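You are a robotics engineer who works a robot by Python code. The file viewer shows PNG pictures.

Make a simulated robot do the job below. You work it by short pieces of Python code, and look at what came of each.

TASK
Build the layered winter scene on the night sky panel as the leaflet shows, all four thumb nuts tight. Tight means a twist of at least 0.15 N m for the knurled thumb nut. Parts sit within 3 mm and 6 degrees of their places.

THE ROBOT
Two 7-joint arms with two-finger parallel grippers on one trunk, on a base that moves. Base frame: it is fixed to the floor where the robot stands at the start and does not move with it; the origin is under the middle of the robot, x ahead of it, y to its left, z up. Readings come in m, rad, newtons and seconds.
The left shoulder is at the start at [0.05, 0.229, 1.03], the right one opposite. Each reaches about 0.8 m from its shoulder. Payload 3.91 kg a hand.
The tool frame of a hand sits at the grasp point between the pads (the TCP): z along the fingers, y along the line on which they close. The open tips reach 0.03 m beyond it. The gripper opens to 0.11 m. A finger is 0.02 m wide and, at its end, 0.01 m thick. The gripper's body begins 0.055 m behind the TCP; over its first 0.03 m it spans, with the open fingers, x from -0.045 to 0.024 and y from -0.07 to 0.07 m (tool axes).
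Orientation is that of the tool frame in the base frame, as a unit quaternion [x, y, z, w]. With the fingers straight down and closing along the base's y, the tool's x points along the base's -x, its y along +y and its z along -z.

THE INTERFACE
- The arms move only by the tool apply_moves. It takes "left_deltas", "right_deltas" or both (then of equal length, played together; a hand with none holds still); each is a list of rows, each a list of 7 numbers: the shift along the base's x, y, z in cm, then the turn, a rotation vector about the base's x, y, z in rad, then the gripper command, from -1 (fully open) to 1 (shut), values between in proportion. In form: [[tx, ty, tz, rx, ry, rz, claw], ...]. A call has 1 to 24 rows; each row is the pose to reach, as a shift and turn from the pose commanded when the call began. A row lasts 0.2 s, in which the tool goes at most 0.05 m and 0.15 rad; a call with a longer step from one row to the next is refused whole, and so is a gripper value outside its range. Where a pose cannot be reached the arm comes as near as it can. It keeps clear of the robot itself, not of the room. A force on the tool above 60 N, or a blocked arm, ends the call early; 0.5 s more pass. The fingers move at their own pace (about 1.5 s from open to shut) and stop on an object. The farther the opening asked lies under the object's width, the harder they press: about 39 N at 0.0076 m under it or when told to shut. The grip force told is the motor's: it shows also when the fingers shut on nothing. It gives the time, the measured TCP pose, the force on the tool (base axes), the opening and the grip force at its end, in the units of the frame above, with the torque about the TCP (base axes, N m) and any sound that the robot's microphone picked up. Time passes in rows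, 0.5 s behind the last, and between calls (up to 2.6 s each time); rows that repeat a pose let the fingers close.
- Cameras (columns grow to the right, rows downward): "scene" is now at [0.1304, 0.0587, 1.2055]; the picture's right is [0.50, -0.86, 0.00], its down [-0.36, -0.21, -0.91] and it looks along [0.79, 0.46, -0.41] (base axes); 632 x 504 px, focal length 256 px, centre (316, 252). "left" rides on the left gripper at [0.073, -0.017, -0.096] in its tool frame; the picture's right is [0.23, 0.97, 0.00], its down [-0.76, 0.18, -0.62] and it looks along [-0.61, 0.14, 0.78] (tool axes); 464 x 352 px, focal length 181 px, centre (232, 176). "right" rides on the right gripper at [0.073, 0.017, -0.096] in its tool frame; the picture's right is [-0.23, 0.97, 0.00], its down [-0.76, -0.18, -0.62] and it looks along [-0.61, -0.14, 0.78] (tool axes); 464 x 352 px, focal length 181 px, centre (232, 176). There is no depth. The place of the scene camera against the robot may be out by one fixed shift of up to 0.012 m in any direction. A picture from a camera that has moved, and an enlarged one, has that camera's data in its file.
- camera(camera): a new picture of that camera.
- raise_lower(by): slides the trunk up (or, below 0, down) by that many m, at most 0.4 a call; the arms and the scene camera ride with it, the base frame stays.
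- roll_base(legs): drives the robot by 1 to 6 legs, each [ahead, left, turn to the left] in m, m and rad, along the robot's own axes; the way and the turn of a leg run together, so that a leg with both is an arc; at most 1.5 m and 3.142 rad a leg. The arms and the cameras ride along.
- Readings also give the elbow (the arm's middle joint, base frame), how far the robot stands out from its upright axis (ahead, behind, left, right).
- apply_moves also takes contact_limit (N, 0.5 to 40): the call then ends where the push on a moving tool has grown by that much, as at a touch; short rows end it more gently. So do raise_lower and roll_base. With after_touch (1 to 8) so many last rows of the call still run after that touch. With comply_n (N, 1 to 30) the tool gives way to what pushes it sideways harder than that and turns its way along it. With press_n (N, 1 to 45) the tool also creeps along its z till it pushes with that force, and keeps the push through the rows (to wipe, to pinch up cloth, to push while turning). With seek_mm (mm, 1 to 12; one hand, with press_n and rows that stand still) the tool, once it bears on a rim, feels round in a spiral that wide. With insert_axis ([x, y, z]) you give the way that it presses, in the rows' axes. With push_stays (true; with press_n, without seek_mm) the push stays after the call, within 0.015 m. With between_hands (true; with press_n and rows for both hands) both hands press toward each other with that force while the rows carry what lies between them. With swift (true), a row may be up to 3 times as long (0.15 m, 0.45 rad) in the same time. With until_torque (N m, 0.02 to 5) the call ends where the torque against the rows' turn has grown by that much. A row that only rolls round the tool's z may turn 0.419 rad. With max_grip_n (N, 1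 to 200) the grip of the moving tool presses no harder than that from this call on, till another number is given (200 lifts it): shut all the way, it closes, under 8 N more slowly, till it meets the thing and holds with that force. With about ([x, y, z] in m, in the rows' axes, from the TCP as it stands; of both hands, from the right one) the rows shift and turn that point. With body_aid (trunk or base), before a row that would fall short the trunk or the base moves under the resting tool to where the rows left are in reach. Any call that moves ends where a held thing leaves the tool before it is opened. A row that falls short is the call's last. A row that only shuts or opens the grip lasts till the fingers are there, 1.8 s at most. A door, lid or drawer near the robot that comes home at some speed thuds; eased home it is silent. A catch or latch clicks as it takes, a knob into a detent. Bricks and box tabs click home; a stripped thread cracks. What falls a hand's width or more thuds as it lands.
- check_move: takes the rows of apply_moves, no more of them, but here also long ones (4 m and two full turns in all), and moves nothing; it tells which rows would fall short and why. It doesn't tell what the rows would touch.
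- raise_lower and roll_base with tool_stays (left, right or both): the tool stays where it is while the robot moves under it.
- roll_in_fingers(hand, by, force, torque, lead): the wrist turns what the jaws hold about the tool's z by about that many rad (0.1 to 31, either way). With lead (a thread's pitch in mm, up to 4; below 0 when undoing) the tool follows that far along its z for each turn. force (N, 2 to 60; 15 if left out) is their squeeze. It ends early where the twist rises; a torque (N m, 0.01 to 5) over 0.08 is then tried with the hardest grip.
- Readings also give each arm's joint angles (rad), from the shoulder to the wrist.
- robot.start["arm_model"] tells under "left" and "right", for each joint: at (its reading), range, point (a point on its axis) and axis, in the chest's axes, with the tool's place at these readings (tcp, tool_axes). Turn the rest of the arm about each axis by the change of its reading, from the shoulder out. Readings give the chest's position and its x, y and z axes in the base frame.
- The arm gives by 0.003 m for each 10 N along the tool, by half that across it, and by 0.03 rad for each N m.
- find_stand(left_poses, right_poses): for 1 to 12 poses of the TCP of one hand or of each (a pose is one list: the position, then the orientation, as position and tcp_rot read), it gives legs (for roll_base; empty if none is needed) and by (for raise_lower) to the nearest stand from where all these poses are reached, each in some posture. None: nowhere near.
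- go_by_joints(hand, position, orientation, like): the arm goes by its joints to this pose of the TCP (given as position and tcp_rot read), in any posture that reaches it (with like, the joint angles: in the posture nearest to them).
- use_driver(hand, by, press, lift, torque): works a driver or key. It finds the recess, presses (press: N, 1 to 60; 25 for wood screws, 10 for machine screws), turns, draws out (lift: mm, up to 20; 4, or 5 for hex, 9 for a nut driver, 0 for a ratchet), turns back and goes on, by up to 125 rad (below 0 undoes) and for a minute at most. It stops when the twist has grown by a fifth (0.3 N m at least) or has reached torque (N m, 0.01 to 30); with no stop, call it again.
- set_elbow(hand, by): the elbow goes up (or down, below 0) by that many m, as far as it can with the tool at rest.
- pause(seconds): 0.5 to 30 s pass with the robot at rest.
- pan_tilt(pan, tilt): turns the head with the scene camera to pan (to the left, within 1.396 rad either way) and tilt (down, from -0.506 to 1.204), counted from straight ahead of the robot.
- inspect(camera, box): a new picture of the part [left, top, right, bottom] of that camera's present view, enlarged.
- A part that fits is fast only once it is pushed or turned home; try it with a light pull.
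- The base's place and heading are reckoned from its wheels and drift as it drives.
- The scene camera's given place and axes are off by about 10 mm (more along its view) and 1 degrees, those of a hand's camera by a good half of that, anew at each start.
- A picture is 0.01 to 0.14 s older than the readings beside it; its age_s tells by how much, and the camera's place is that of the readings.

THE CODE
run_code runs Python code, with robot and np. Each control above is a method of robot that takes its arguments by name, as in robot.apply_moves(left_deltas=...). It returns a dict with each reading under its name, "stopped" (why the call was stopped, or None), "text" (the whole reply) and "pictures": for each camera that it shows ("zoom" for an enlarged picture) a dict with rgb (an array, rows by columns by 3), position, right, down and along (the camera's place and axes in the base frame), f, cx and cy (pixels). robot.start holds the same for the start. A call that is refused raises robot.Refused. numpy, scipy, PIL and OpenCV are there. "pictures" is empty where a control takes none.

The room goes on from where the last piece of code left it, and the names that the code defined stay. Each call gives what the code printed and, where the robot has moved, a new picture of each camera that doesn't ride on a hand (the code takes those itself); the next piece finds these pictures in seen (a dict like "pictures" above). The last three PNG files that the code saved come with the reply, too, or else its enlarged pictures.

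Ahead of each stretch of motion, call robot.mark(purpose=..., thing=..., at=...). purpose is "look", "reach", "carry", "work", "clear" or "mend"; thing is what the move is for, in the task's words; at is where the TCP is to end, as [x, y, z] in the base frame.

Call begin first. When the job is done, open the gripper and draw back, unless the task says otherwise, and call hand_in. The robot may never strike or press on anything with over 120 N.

Request:
begin()

```text
The code runs in /workdir/runs/start0.
time_s: 0.0
left_position: [0.3021, 0.3841, 1.0668]
left_tcp_rot: [0.0, 1.0, 0.0, 0.0]
left_contact_force: [-0.1, 0.4, 0.4]
left_wrist_torque: [0.02, -0.01, 0.02]
left_opening: 0.11
left_finger_force: 0.0
left_joint angles: [0.22, 2.053, 0.253, 1.965, 2.21, -1.794, 0.476]
left_elbow: [0.036, 0.4994, 1.1767]
right_position: [0.4163, 0.0006, 1.1358]
right_tcp_rot: [0.0, 1.0, 0.0, 0.0]
right_contact_force: [-0.3, 0.4, -0.4]
right_wrist_torque: [-0.01, 0.0, 0.0]
right_opening: 0.1101
right_finger_force: 0.0
right_joint angles: [2.101, 0.126, -1.33, 1.215, -1.141, 2.011, -1.89]
right_elbow: [0.317, -0.2482, 1.1907]
trunk travel left (down, up): [-0.25, 0.253]
robot x, y, heading: [-0.0027, -0.0024, -0.001]
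stands out: [0.461, 0.295, 0.574, 0.316]
chest position: [-0.0002, -0.0003, 1.0289]
chest axes: [[1.0, 0.0, 0.0], [0.0, 1.0, 0.0], [0.0, 0.0, 1.0]]
head pan, tilt: [0.525, 0.428]
at 0 s; pictures: scene
```

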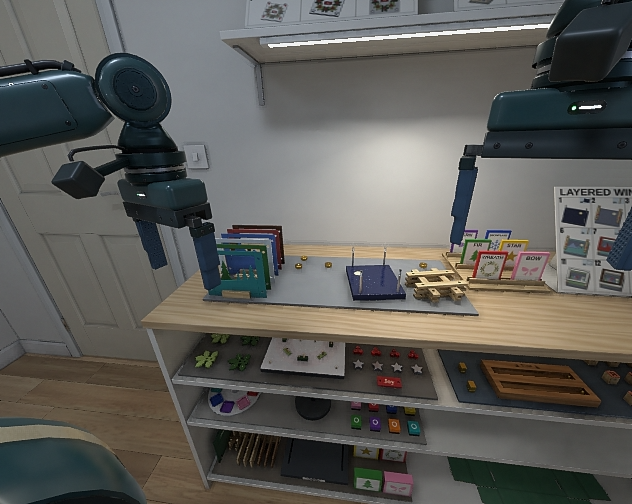

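```python
print(robot.start.keys())
print({k:v for k,v in robot.start.items() if k not in ('pictures','text')})
p=robot.start['pictures']['scene']
print({k:v for k,v in p.items() if k!='rgb'})
r=robot.inspect(camera='scene',box=[540,175,632,300])
r=robot.inspect(camera='scene',box=[190,210,350,320])
r=robot.inspect(camera='scene',box=[330,210,490,320])
print(r['text'])
```

```text
dict_keys(['stopped', 'text', 'time_s', 'left_position', 'left_tcp_rot', 'left_contact_force', 'left_wrist_torque', 'left_opening', 'left_finger_force', 'left_joint angles', 'left_elbow', 'right_position', 'right_tcp_rot', 'right_contact_force', 'right_wrist_torque', 'right_opening', 'right_finger_force', 'right_joint angles', 'right_elbow', 'trunk travel left (down, up)', 'robot x, y, heading', 'stands out', 'chest position', 'chest axes', 'head pan, tilt', 'pictures', 'arm_model'])
{'stopped': None, 'time_s': 0.0, 'left_position': [0.3021, 0.3841, 1.0668], 'left_tcp_rot': [0.0, 1.0, 0.0, 0.0], 'left_contact_force': [-0.1, 0.4, 0.4], 'left_wrist_torque': [0.02, -0.01, 0.02], 'left_opening': 0.11, 'left_finger_force': 0.0, 'left_joint angles': [0.22, 2.053, 0.253, 1.965, 2.21, -1.794, 0.476], 'left_elbow': [0.036, 0.4994, 1.1767], 'right_position': [0.4163, 0.0006, 1.1358], 'right_tcp_rot': [0.0, 1.0, 0.0, 0.0], 'right_contact_force': [-0.3, 0.4, -0.4], 'right_wrist_torque': [-0.01, 0.0, 0.0], 'right_opening': 0.1101, 'right_finger_force': 0.0, 'right_joint angles': [2.101, 0.126, -1.33, 1.215, -1.141, 2.011, -1.89], 'right_elbow': [0.317, -0.2482, 1.1907], 'trunk travel left (down, up)': [-0.25, 0.253], 'robot x, y, heading': [-0.0027, -0.0024, -0.001], 'stands out': [0.461, 0.295, 0.574, 0.316], 'chest position': [-0.0002, -0.0003, 1.0289], 'chest axes': [[1.0, 0.0, 0.0], [0.0, 1.0, 0.0], [0.0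, 0.0, 1.0]], 'head pan, tilt': [0.525, 0.428], 'arm_model': {'left': {'at': [0.21974, 2.05216, 0.25342, 1.96542, 2.20924, -1.79385, 0.477], 'range': [[-1.15192, 2.96706], [-0.40143, 2.56563], [-2.56563, 2.56563], [0.03491, 2.51327], [-2.86234, 2.86234], [-2.00713, 2.00713], [-3.00197, 3.00197]], 'point': [[0.05, 0.1646, 0.0], [0.05, 0.229, 0.0], [0.0406, 0.3114, 0.042], [0.0366, 0.5015, 0.1486], [0.1248, 0.4739, 0.1815], [0.3015, 0.3826, 0.2267], [0.3016, 0.3826, 0.1717]], 'axis': [[0.0, -1.0, 0.0], [0.9759, 0.0, 0.218], [0.1009, -0.8864, -0.4518], [0.4317, 0.4482, -0.7828], [-0.8663, 0.4479, -0.2213], [-0.4592, -0.8883, -0.0006], [-0.0004, -0.0004, 1.0]], 'slides': [False, False, False, False, False, False, False], 'tcp': [0.3016, 0.3826, 0.0367], 'tool_axes': [[-1.0, 0.0, -0.0004], [0.0, 1.0, 0.0004], [0.0004, 0.0004, -1.0]]}, 'right': {'at': [2.10138, 0.12584, -1.33064, 1.21423, -1.14075, 2.00992, -1.89054], 'range': [[-1.15192, 2.96706], [-0.40143, 2.56563], [-2.56563, 2.56563], [0.03491, 2.51327], [-2.86234, 2.86234], [-2.00713, 2.00713], [-3.00197, 3.00197]], 'point': [[0.05, -0.1646, 0.0], [0.05, -0.229, 0.0], [0.1296, -0.2407, 0.0467], [0.315, -0.2487, 0.161], [0.3584, -0.1753, 0.2093], [0.4164, 0.0, 0.2961], [0.4164, 0.0, 0.2411]], 'axis': [[0.0, -1.0, 0.0], [0.506, 0.0, -0.8625], [0.8557, -0.1256, 0.502], [-0.5173, -0.236, 0.8226], [0.2844, 0.8592, 0.4253], [-0.9493, 0.3142, 0.0], [0.0, 0.0001, -1.0]], 'slides': [False, False, False, False, False, False, False], 'tcp': [0.4164, 0.0, 0.1061], 'tool_axes': [[-1.0, 0.0, 0.0], [0.0, 1.0, 0.0001], [0.0, 0.0001, -1.0]]}}}
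{'position': array([0.1304, 0.0587, 1.2055]), 'right': array([ 0.5022, -0.8647,  0.    ]), 'down': array([-0.3586, -0.2083, -0.91  ]), 'along': array([ 0.7869,  0.457 , -0.4147]), 'f': 255.8, 'cx': 316.0, 'cy': 252.0, 'age_s': 0.045}
3.95 times; it has an f, cx and cy of its own
at 0 s; pictures: 002_zoom.png, 003_zoom.png, 004_zoom.png
```

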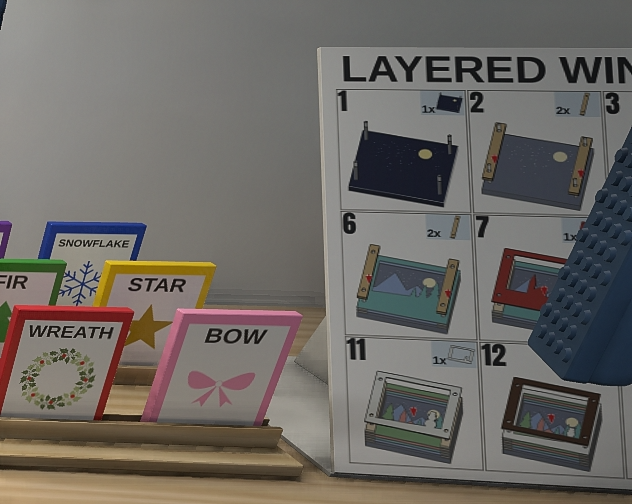

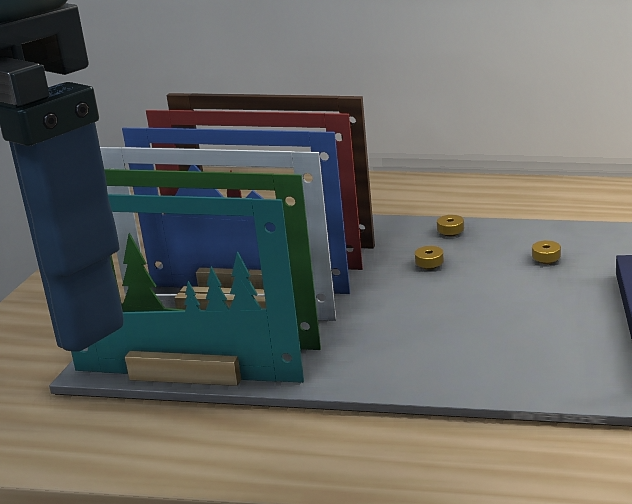

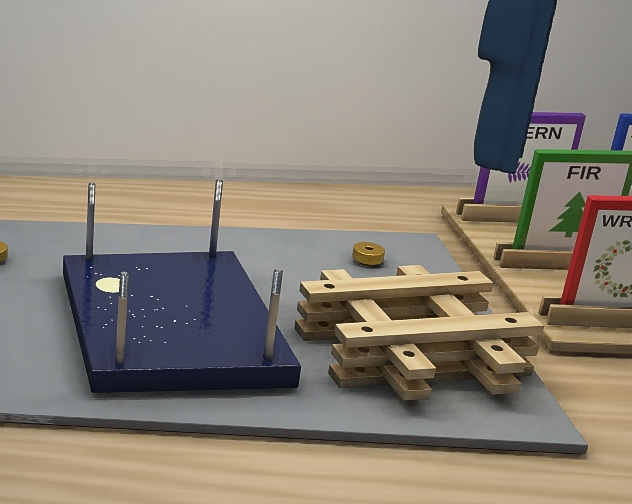

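```python
import numpy as np, cv2, pickle
from PIL import Image
from scipy.spatial.transform import Rotation as Rot
P0=robot.start['pictures']['scene']
def ray(p,u,v):
    d=np.array(p['along'])+np.array(p['right'])*(u-p['cx'])/p['f']+np.array(p['down'])*(v-p['cy'])/p['f']
    return np.array(p['position']),d/np.linalg.norm(d)
def onz(p,u,v,z):
    o,d=ray(p,u,v); return o+d*(z-o[2])/d[2]
def proj(p,X):
    d=np.asarray(X)-np.array(p['position'])
    return np.stack([p['cx']+p['f']*(d@np.array(p['right']))/(d@np.array(p['along'])),p['cy']+p['f']*(d@np.array(p['down']))/(d@np.array(p['along']))],-1)
np.set_printoptions(precision=4,suppress=True,linewidth=160)
for z in (0.75,0.8,0.85,0.9):
    print(z,[onz(P0,u,v,z) for u,v in [(141,322),(632,360),(376,283),(240,290),(590,293)]])
print('floor',[onz(P0,u,v,0) for u,v in [(207,487)]])
robot.mark(purpose='look',thing='leaflet',at=[0.4163,0.0006,1.1358])
r=robot.pan_tilt(pan=-0.05,tilt=0.35)
print(r['text'])
```

```text
0.75 [array([0.3673, 0.7392, 0.75  ]), array([ 0.8464, -0.3399,  0.75  ]), array([0.8777, 0.2573, 0.75  ]), array([0.6145, 0.6244, 0.75  ]), array([ 1.1602, -0.3497,  0.75  ])]
0.8 [array([0.3413, 0.6645, 0.8   ]), array([ 0.7678, -0.2962,  0.8   ]), array([0.7956, 0.2355, 0.8   ]), array([0.5614, 0.5623, 0.8   ]), array([ 1.0472, -0.3049,  0.8   ])]
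0.85 [array([0.3153, 0.5898, 0.85  ]), array([ 0.6892, -0.2524,  0.85  ]), array([0.7136, 0.2137, 0.85  ]), array([0.5082, 0.5002, 0.85  ]), array([ 0.9341, -0.2601,  0.85  ])]
0.9 [array([0.2893, 0.5151, 0.9   ]), array([ 0.6106, -0.2087,  0.9   ]), array([0.6316, 0.1919, 0.9   ]), array([0.4551, 0.4381, 0.9   ]), array([ 0.8211, -0.2152,  0.9   ])]
floor [array([0.3651, 0.6699, 0.    ])]
time_s: 1.4
left_position: [0.3021, 0.3841, 1.0668]
left_tcp_rot: [0.0, 1.0, 0.0, 0.0]
left_contact_force: [1.0, -0.2, 0.5]
left_wrist_torque: [-0.02, 0.02, 0.0]
left_opening: 0.11
left_finger_force: 0.0
left_joint angles: [0.22, 2.053, 0.253, 1.965, 2.21, -1.794, 0.476]
left_elbow: [0.036, 0.4994, 1.1767]
right_position: [0.4163, 0.0006, 1.1358]
right_tcp_rot: [0.0, 1.0, 0.0, 0.0]
right_contact_force: [-0.1, 0.5, 0.8]
right_wrist_torque: [0.0, 0.01, -0.01]
right_opening: 0.1101
right_finger_force: 0.1
right_joint angles: [2.101, 0.126, -1.33, 1.215, -1.141, 2.011, -1.89]
right_elbow: [0.317, -0.2482, 1.1907]
trunk travel left (down, up): [-0.25, 0.253]
robot x, y, heading: [-0.0027, -0.0024, -0.001]
stands out: [0.461, 0.295, 0.574, 0.316]
chest position: [-0.0002, -0.0003, 1.0289]
chest axes: [[1.0, 0.0, 0.0], [0.0, 1.0, 0.0], [0.0, 0.0, 1.0]]
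head pan, tilt: [-0.052, 0.353]
at 1 s; pictures: scene
```

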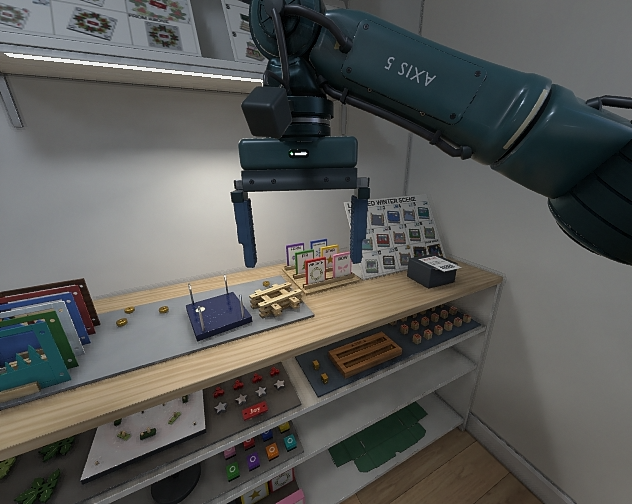

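```python
P1=seen['scene']
print({k:v for k,v in P1.items() if k!='rgb'})
r=robot.inspect(camera='scene',box=[340,190,450,280]); Z1=r['pictures']['zoom']
r=robot.inspect(camera='scene',box=[395,235,475,299]); Z2=r['pictures']['zoom']
r=robot.camera(camera='right')
print(r['pictures'].keys())
Image.fromarray(Z1['rgb']).resize((1264,1008),Image.BICUBIC).save('a.png')
Image.fromarray(Z2['rgb']).save('b.png')
Image.fromarray(r['pictures']['right']['rgb']).save('c.png')
```

```text
{'position': array([ 0.1477, -0.0061,  1.2143]), 'right': array([-0.0517, -0.9987,  0.    ]), 'down': array([-0.3448,  0.0179, -0.9385]), 'along': array([ 0.9373, -0.0485, -0.3452]), 'f': 255.8, 'cx': 316.0, 'cy': 252.0, 'age_s': 0.026}
dict_keys(['right'])
at 1 s; pictures: a.png, b.png, c.png
```

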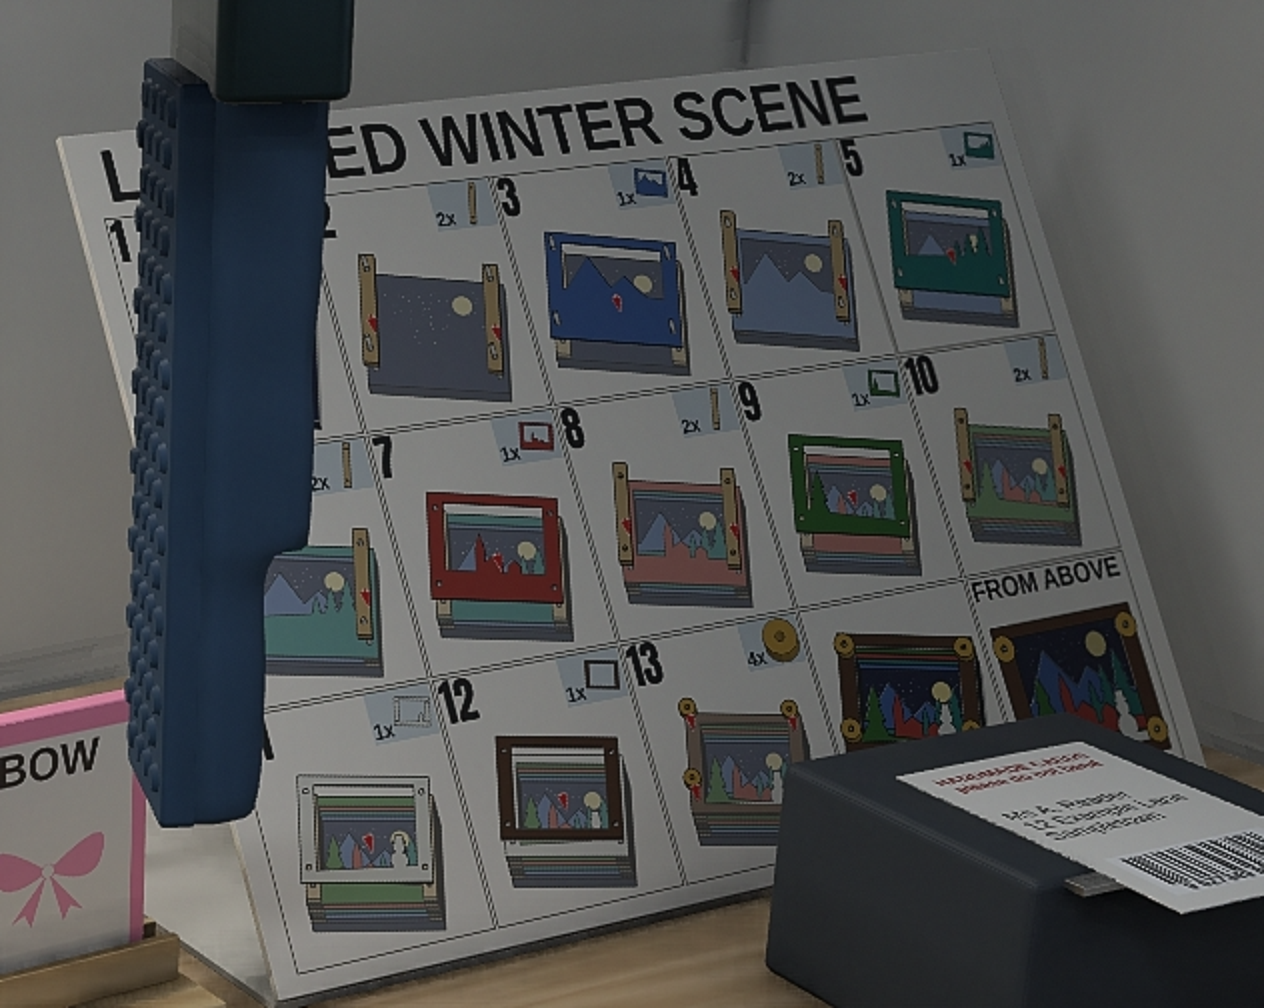

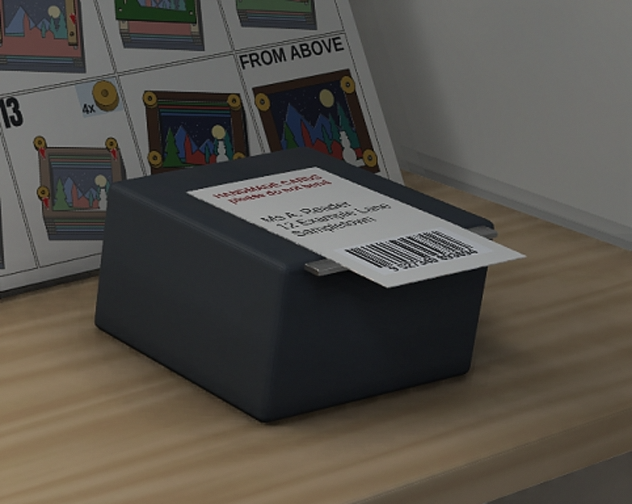

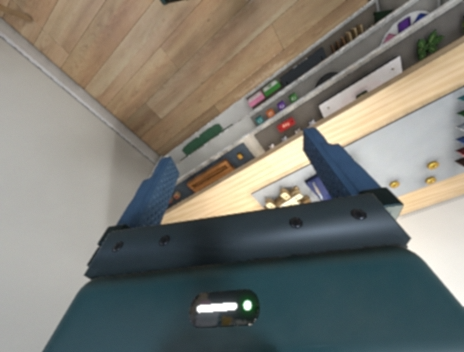

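```python
def zoom(box,cam='scene',name=None,scale=2,gain=1.0):
    r=robot.inspect(camera=cam,box=[int(b) for b in box]); Z=r['pictures']['zoom']
    if name:
        a=np.clip(Z['rgb'].astype(float)*gain,0,255).astype(np.uint8)
        im=Image.fromarray(a); im.resize((int(im.width*scale),int(im.height*scale)),Image.BICUBIC).save(name)
    return Z
zoom([366,198,436,228],name='a.png',gain=1.8)
zoom([366,222,442,250],name='b.png',gain=1.8)
zoom([362,242,446,276],name='c.png',gain=1.8)
```

```text
at 1 s; pictures: a.png, b.png, c.png
```

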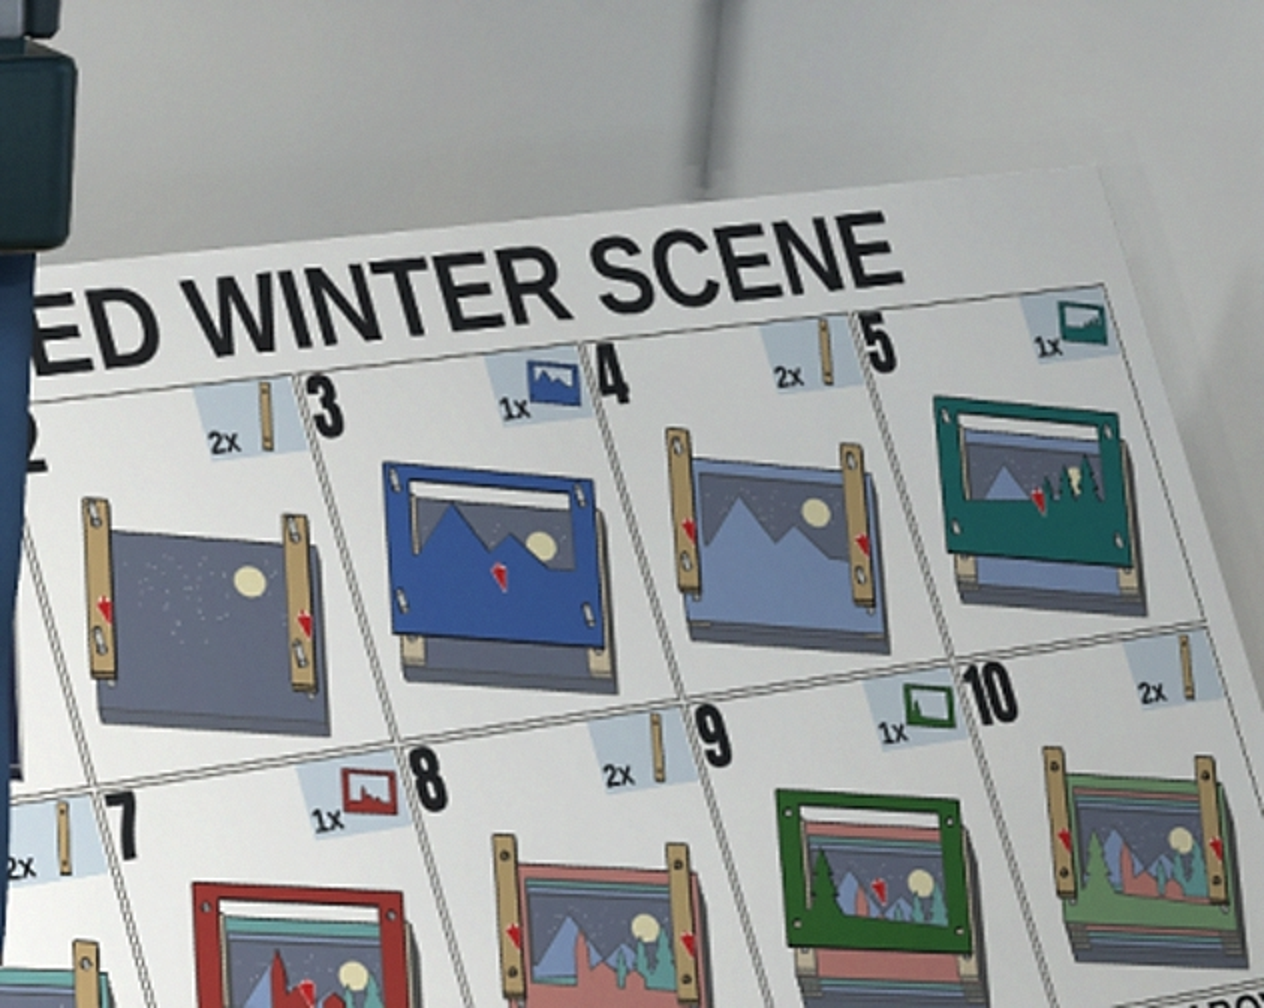

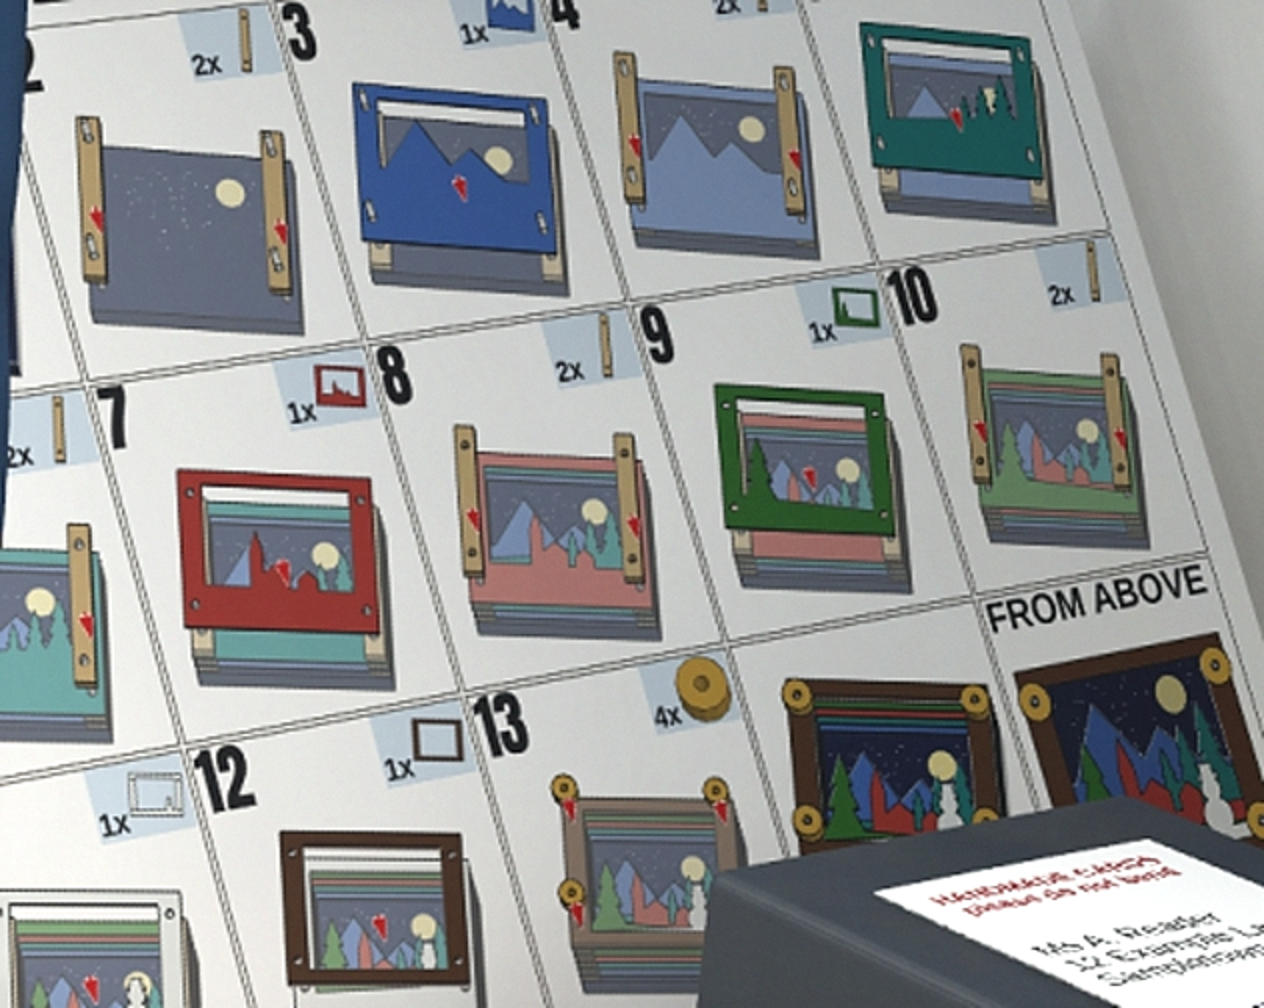

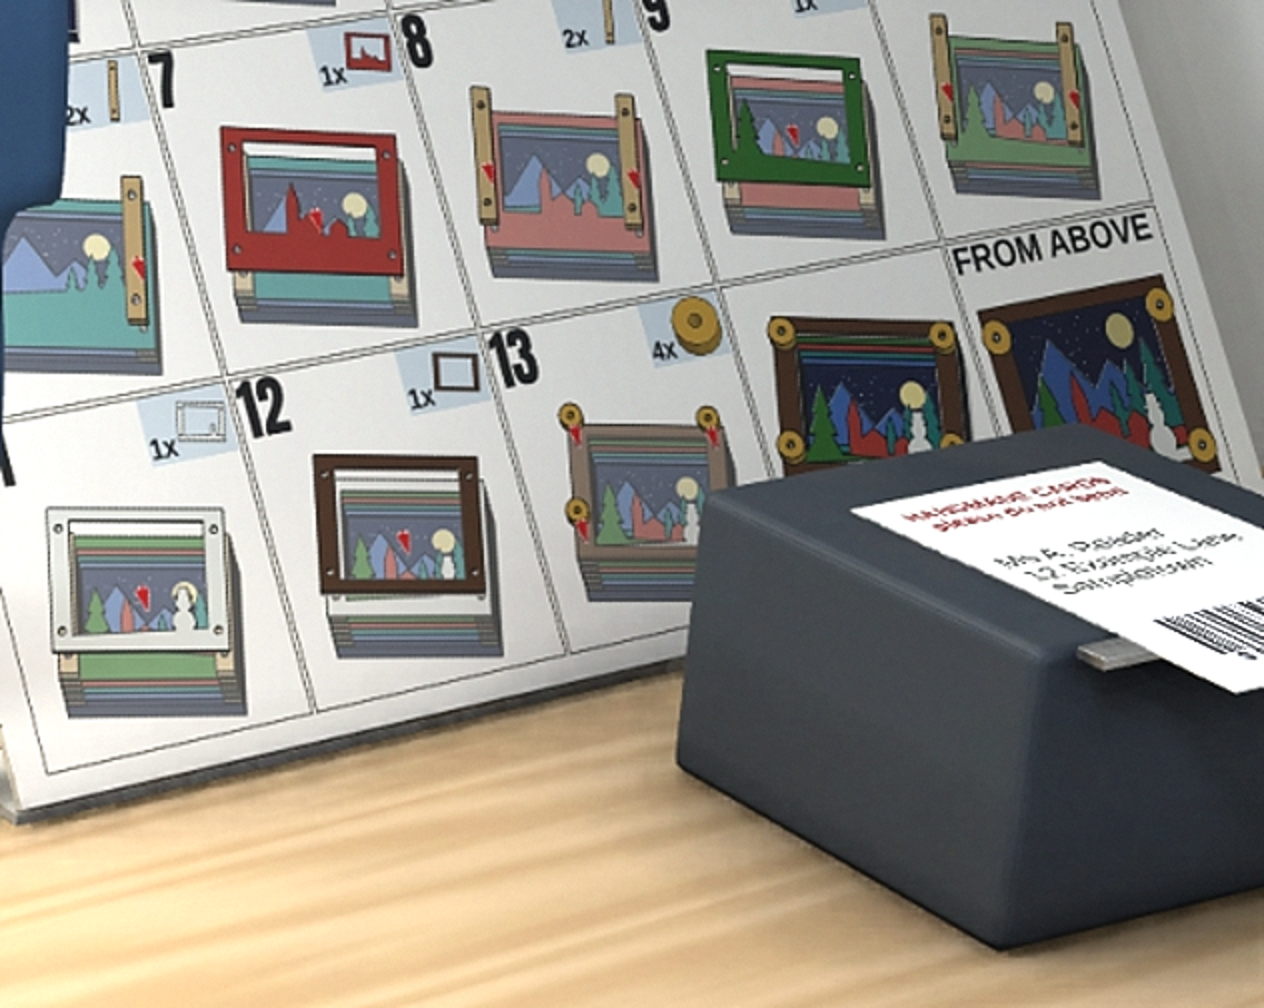

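```python
ZA=zoom([176,262,312,350],name='a.png')
ZB=zoom([0,270,180,413],name='b.png')
PR=robot.camera(camera='right')['pictures']['right']
PL=robot.camera(camera='left')['pictures']['left']
Image.fromarray(np.hstack([PL['rgb'],PR['rgb']])).resize((1856,704),Image.BICUBIC).save('c.png')
for p in (ZA,ZB,PL,PR): print({k:v for k,v in p.items() if k!='rgb'},p['rgb'].shape)
```

```text
{'position': array([ 0.1477, -0.0061,  1.2143]), 'right': array([-0.0517, -0.9987,  0.    ]), 'down': array([-0.3448,  0.0179, -0.9385]), 'along': array([ 0.9373, -0.0485, -0.3452]), 'f': 1188.7, 'cx': 650.6, 'cy': 1.1, 'age_s': 0.026} (504, 632, 3)
{'position': array([ 0.1477, -0.0061,  1.2143]), 'right': array([-0.0517, -0.9987,  0.    ]), 'down': array([-0.3448,  0.0179, -0.9385]), 'along': array([ 0.9373, -0.0485, -0.3452]), 'f': 898.1, 'cx': 1109.5, 'cy': -62.2, 'age_s': 0.026} (504, 632, 3)
{'position': array([0.2304, 0.3677, 1.1627]), 'right': array([-0.2261,  0.9741,  0.0003]), 'down': array([0.7614, 0.1765, 0.6238]), 'along': array([ 0.6076,  0.1413, -0.7816]), 'f': 180.7, 'cx': 232.0, 'cy': 176.0, 'age_s': 0.043} (352, 464, 3)
{'position': array([0.3443, 0.0174, 1.232 ]), 'right': array([0.2258, 0.9741, 0.0011]), 'down': array([ 0.7617, -0.1773,  0.6232]), 'along': array([ 0.6073, -0.1399, -0.7821]), 'f': 180.7, 'cx': 232.0, 'cy': 176.0, 'age_s': 0.025} (352, 464, 3)
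at 1 s; pictures: a.png, b.png, c.png
```

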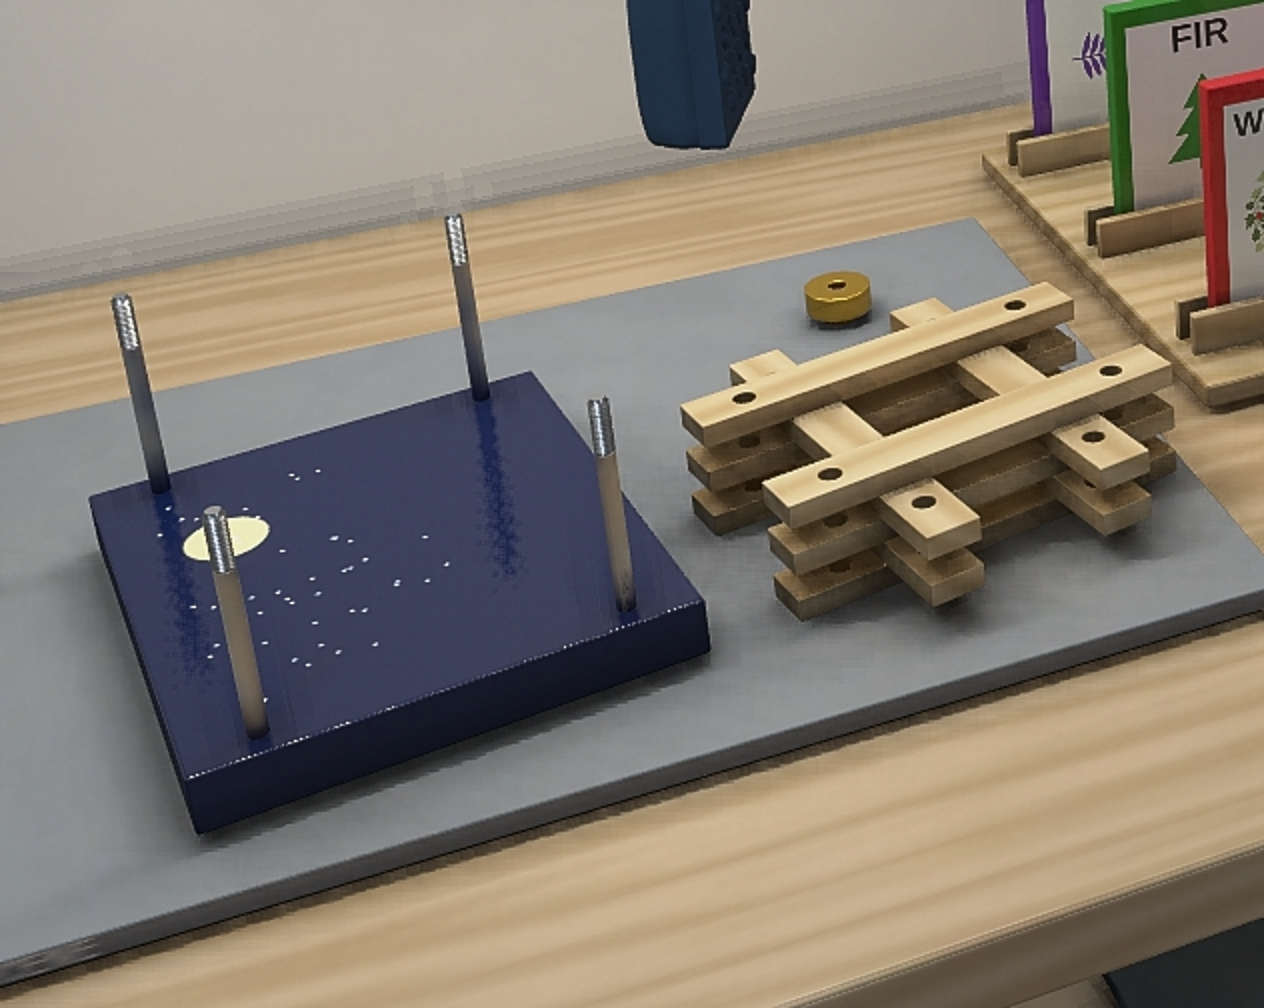

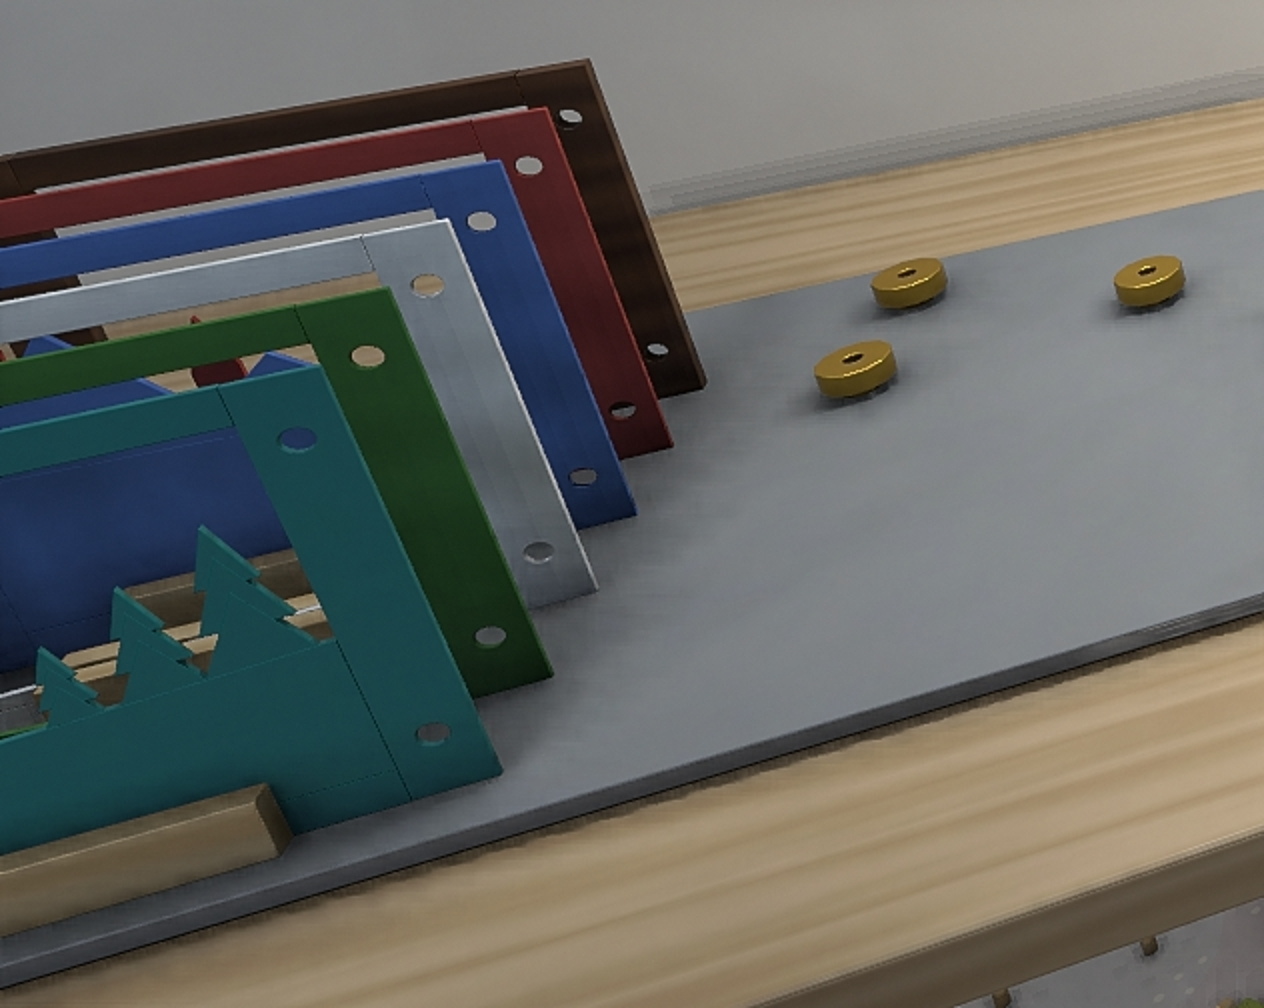

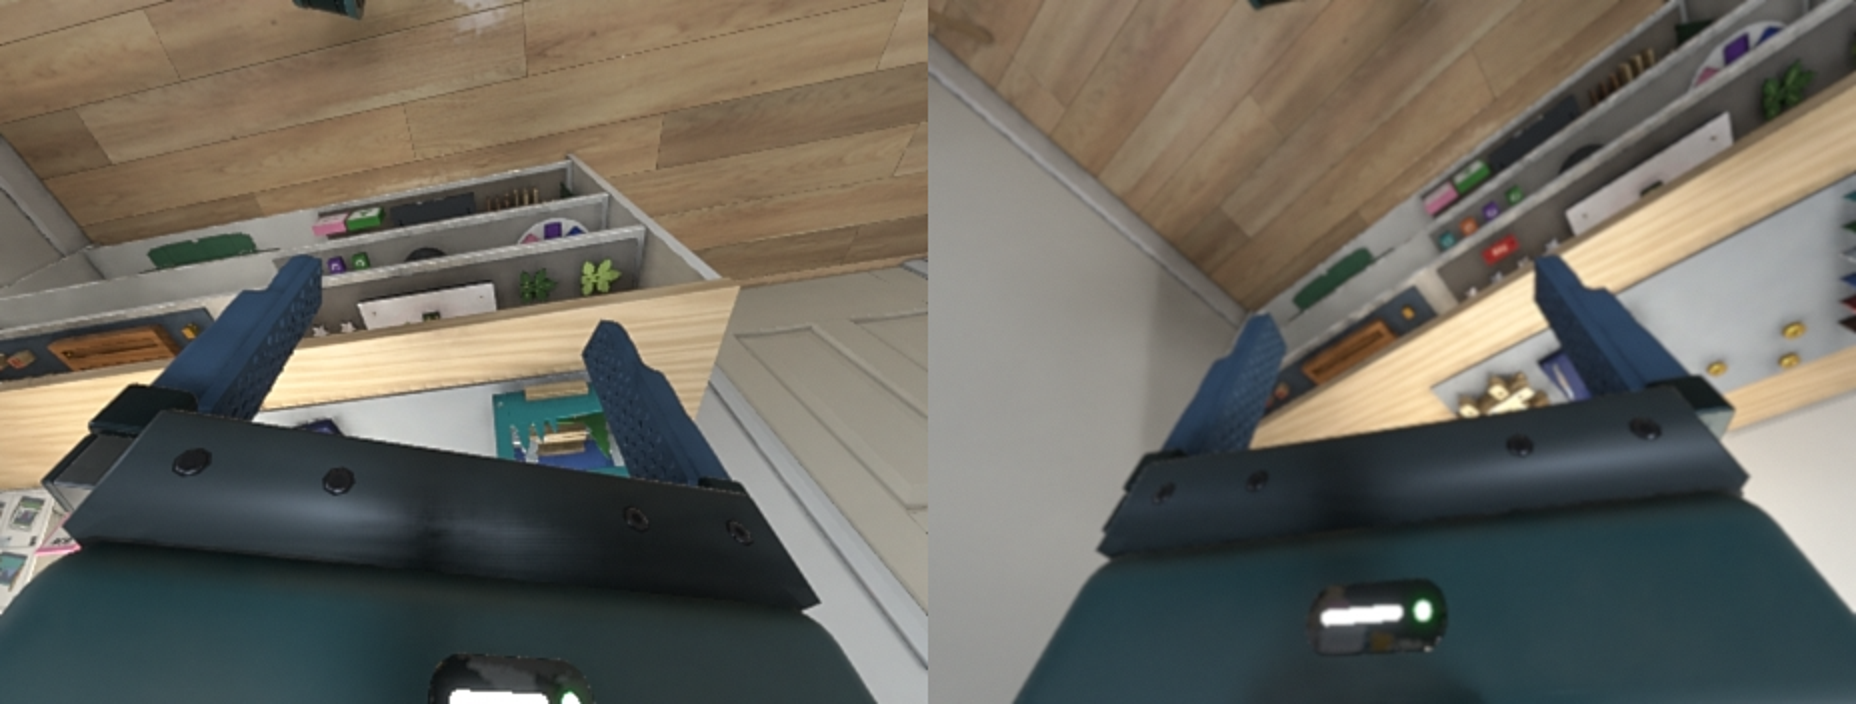

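```python
def tri(obs):
    A=np.zeros((3,3));b=np.zeros(3);rs=[]
    for p,u,v in obs:
        o,d=ray(p,u,v);M=np.eye(3)-np.outer(d,d);A+=M;b+=M@o;rs.append((o,M))
    X=np.linalg.solve(A,b)
    return X,[round(float(np.linalg.norm(M@(X-o))),4) for o,M in rs]
for a,b in [((394.5,184.5),(574.5,140)),((432.5,165),(427.5,184)),((430.5,180),(454,141))]:
    print(tri([(PR,*a),(ZB,*b)]))
print('corner',tri([(P0,141,321),(PL,369.5,143.5)]))
print('teal corner',tri([(ZB,250.5,386),(PL,246.5,196.5)]))
for z in (0.78,0.80):
  zb=z+0.02
  c=[onz(ZA,u/2,v/2,zb) for u,v in [(89,497),(531,372),(705,600),(187,779)]]
  print(z,np.array(c),[np.linalg.norm(c[i]-c[(i+1)%4]) for i in range(4)])
  c=[onz(ZA,u/2,v/2,zb) for u,v in [(161,488),(481,396),(626,606),(257,733)]]
  print(np.array(c),[np.linalg.norm(c[i]-c[(i+1)%4]) for i in range(4)])
```

```text
(array([0.8214, 0.419 , 0.8008]), [0.0114, 0.0114])
(array([0.762 , 0.4994, 0.8027]), [0.0111, 0.0111])
(array([0.8204, 0.515 , 0.8048]), [0.0116, 0.0116])
corner (array([0.3806, 0.7855, 0.7227]), [0.0034, 0.0034])
teal corner (array([0.6014, 0.5004, 0.7668]), [0.0039, 0.0039])
0.78 [[0.8313 0.3499 0.8   ]
 [0.9072 0.2282 0.8   ]
 [0.7633 0.1411 0.8   ]
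 [0.6872 0.2643 0.8   ]] [np.float64(0.14336018879137308), np.float64(0.16823251893827093), np.float64(0.14479856357687448), np.float64(0.16760986187090585)]
[[0.8356 0.3289 0.8   ]
 [0.8908 0.2413 0.8   ]
 [0.7614 0.1641 0.8   ]
 [0.706  0.2526 0.8   ]] [np.float64(0.10346196453069645), np.float64(0.15074210760829904), np.float64(0.10438788266925714), np.float64(0.15037594766345977)]
0.8 [[0.7983 0.3327 0.82  ]
 [0.8705 0.2169 0.82  ]
 [0.7336 0.134  0.82  ]
 [0.6612 0.2512 0.82  ]] [np.float64(0.1364395907324124), np.float64(0.1601112291029694), np.float64(0.13780852912952346), np.float64(0.15951863030581243)]
[[0.8024 0.3127 0.82  ]
 [0.855  0.2294 0.82  ]
 [0.7318 0.1559 0.82  ]
 [0.6791 0.2401 0.82  ]] [np.float64(0.09846742122725953), np.float64(0.14346515334287324), np.float64(0.09934864141078471), np.float64(0.14311666947550625)]
at 1 s; pictures: none, as the robot has not moved
```

```python
ZL1=zoom([100,0,330,170],cam='left',name='a.png')
ZR1=zoom([130,0,464,230],cam='right',name='b.png',scale=3)
ZS1=zoom([280,260,520,504],name='c.png')
for p in (ZL1,ZR1,ZS1): print({k:v for k,v in p.items() if k in('f','cx','cy')},p['rgb'].shape)
for z in (0.05,0.1,0.2,0.3): print(z,onz(PL,178,9,z),onz(PL,150,3,z),onz(PR,166,3,z),onz(PR,183,0,z))
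```

```text
{'f': 364.5, 'cx': 266.3, 'cy': 355.1} (352, 464, 3)
{'f': 251.0, 'cx': 141.7, 'cy': 244.5} (352, 464, 3)
{'f': 528.4, 'cx': 142.5, 'cy': -16.5} (504, 632, 3)
0.05 [0.207  0.1113 0.05  ] [ 0.2153 -0.0113  0.05  ] [ 0.1691 -0.2619  0.05  ] [ 0.1777 -0.1794  0.05  ]
0.1 [0.2081 0.1229 0.1   ] [0.2159 0.0057 0.1   ] [ 0.1765 -0.2501  0.1   ] [ 0.1848 -0.1711  0.1   ]
0.2 [0.2102 0.1459 0.2   ] [0.2173 0.0398 0.2   ] [ 0.1913 -0.2265  0.2   ] [ 0.1989 -0.1544  0.2   ]
0.3 [0.2123 0.1689 0.3   ] [0.2187 0.0738 0.3   ] [ 0.2062 -0.2029  0.3   ] [ 0.2129 -0.1378  0.3   ]
at 1 s; pictures: a.png, b.png, c.png
```

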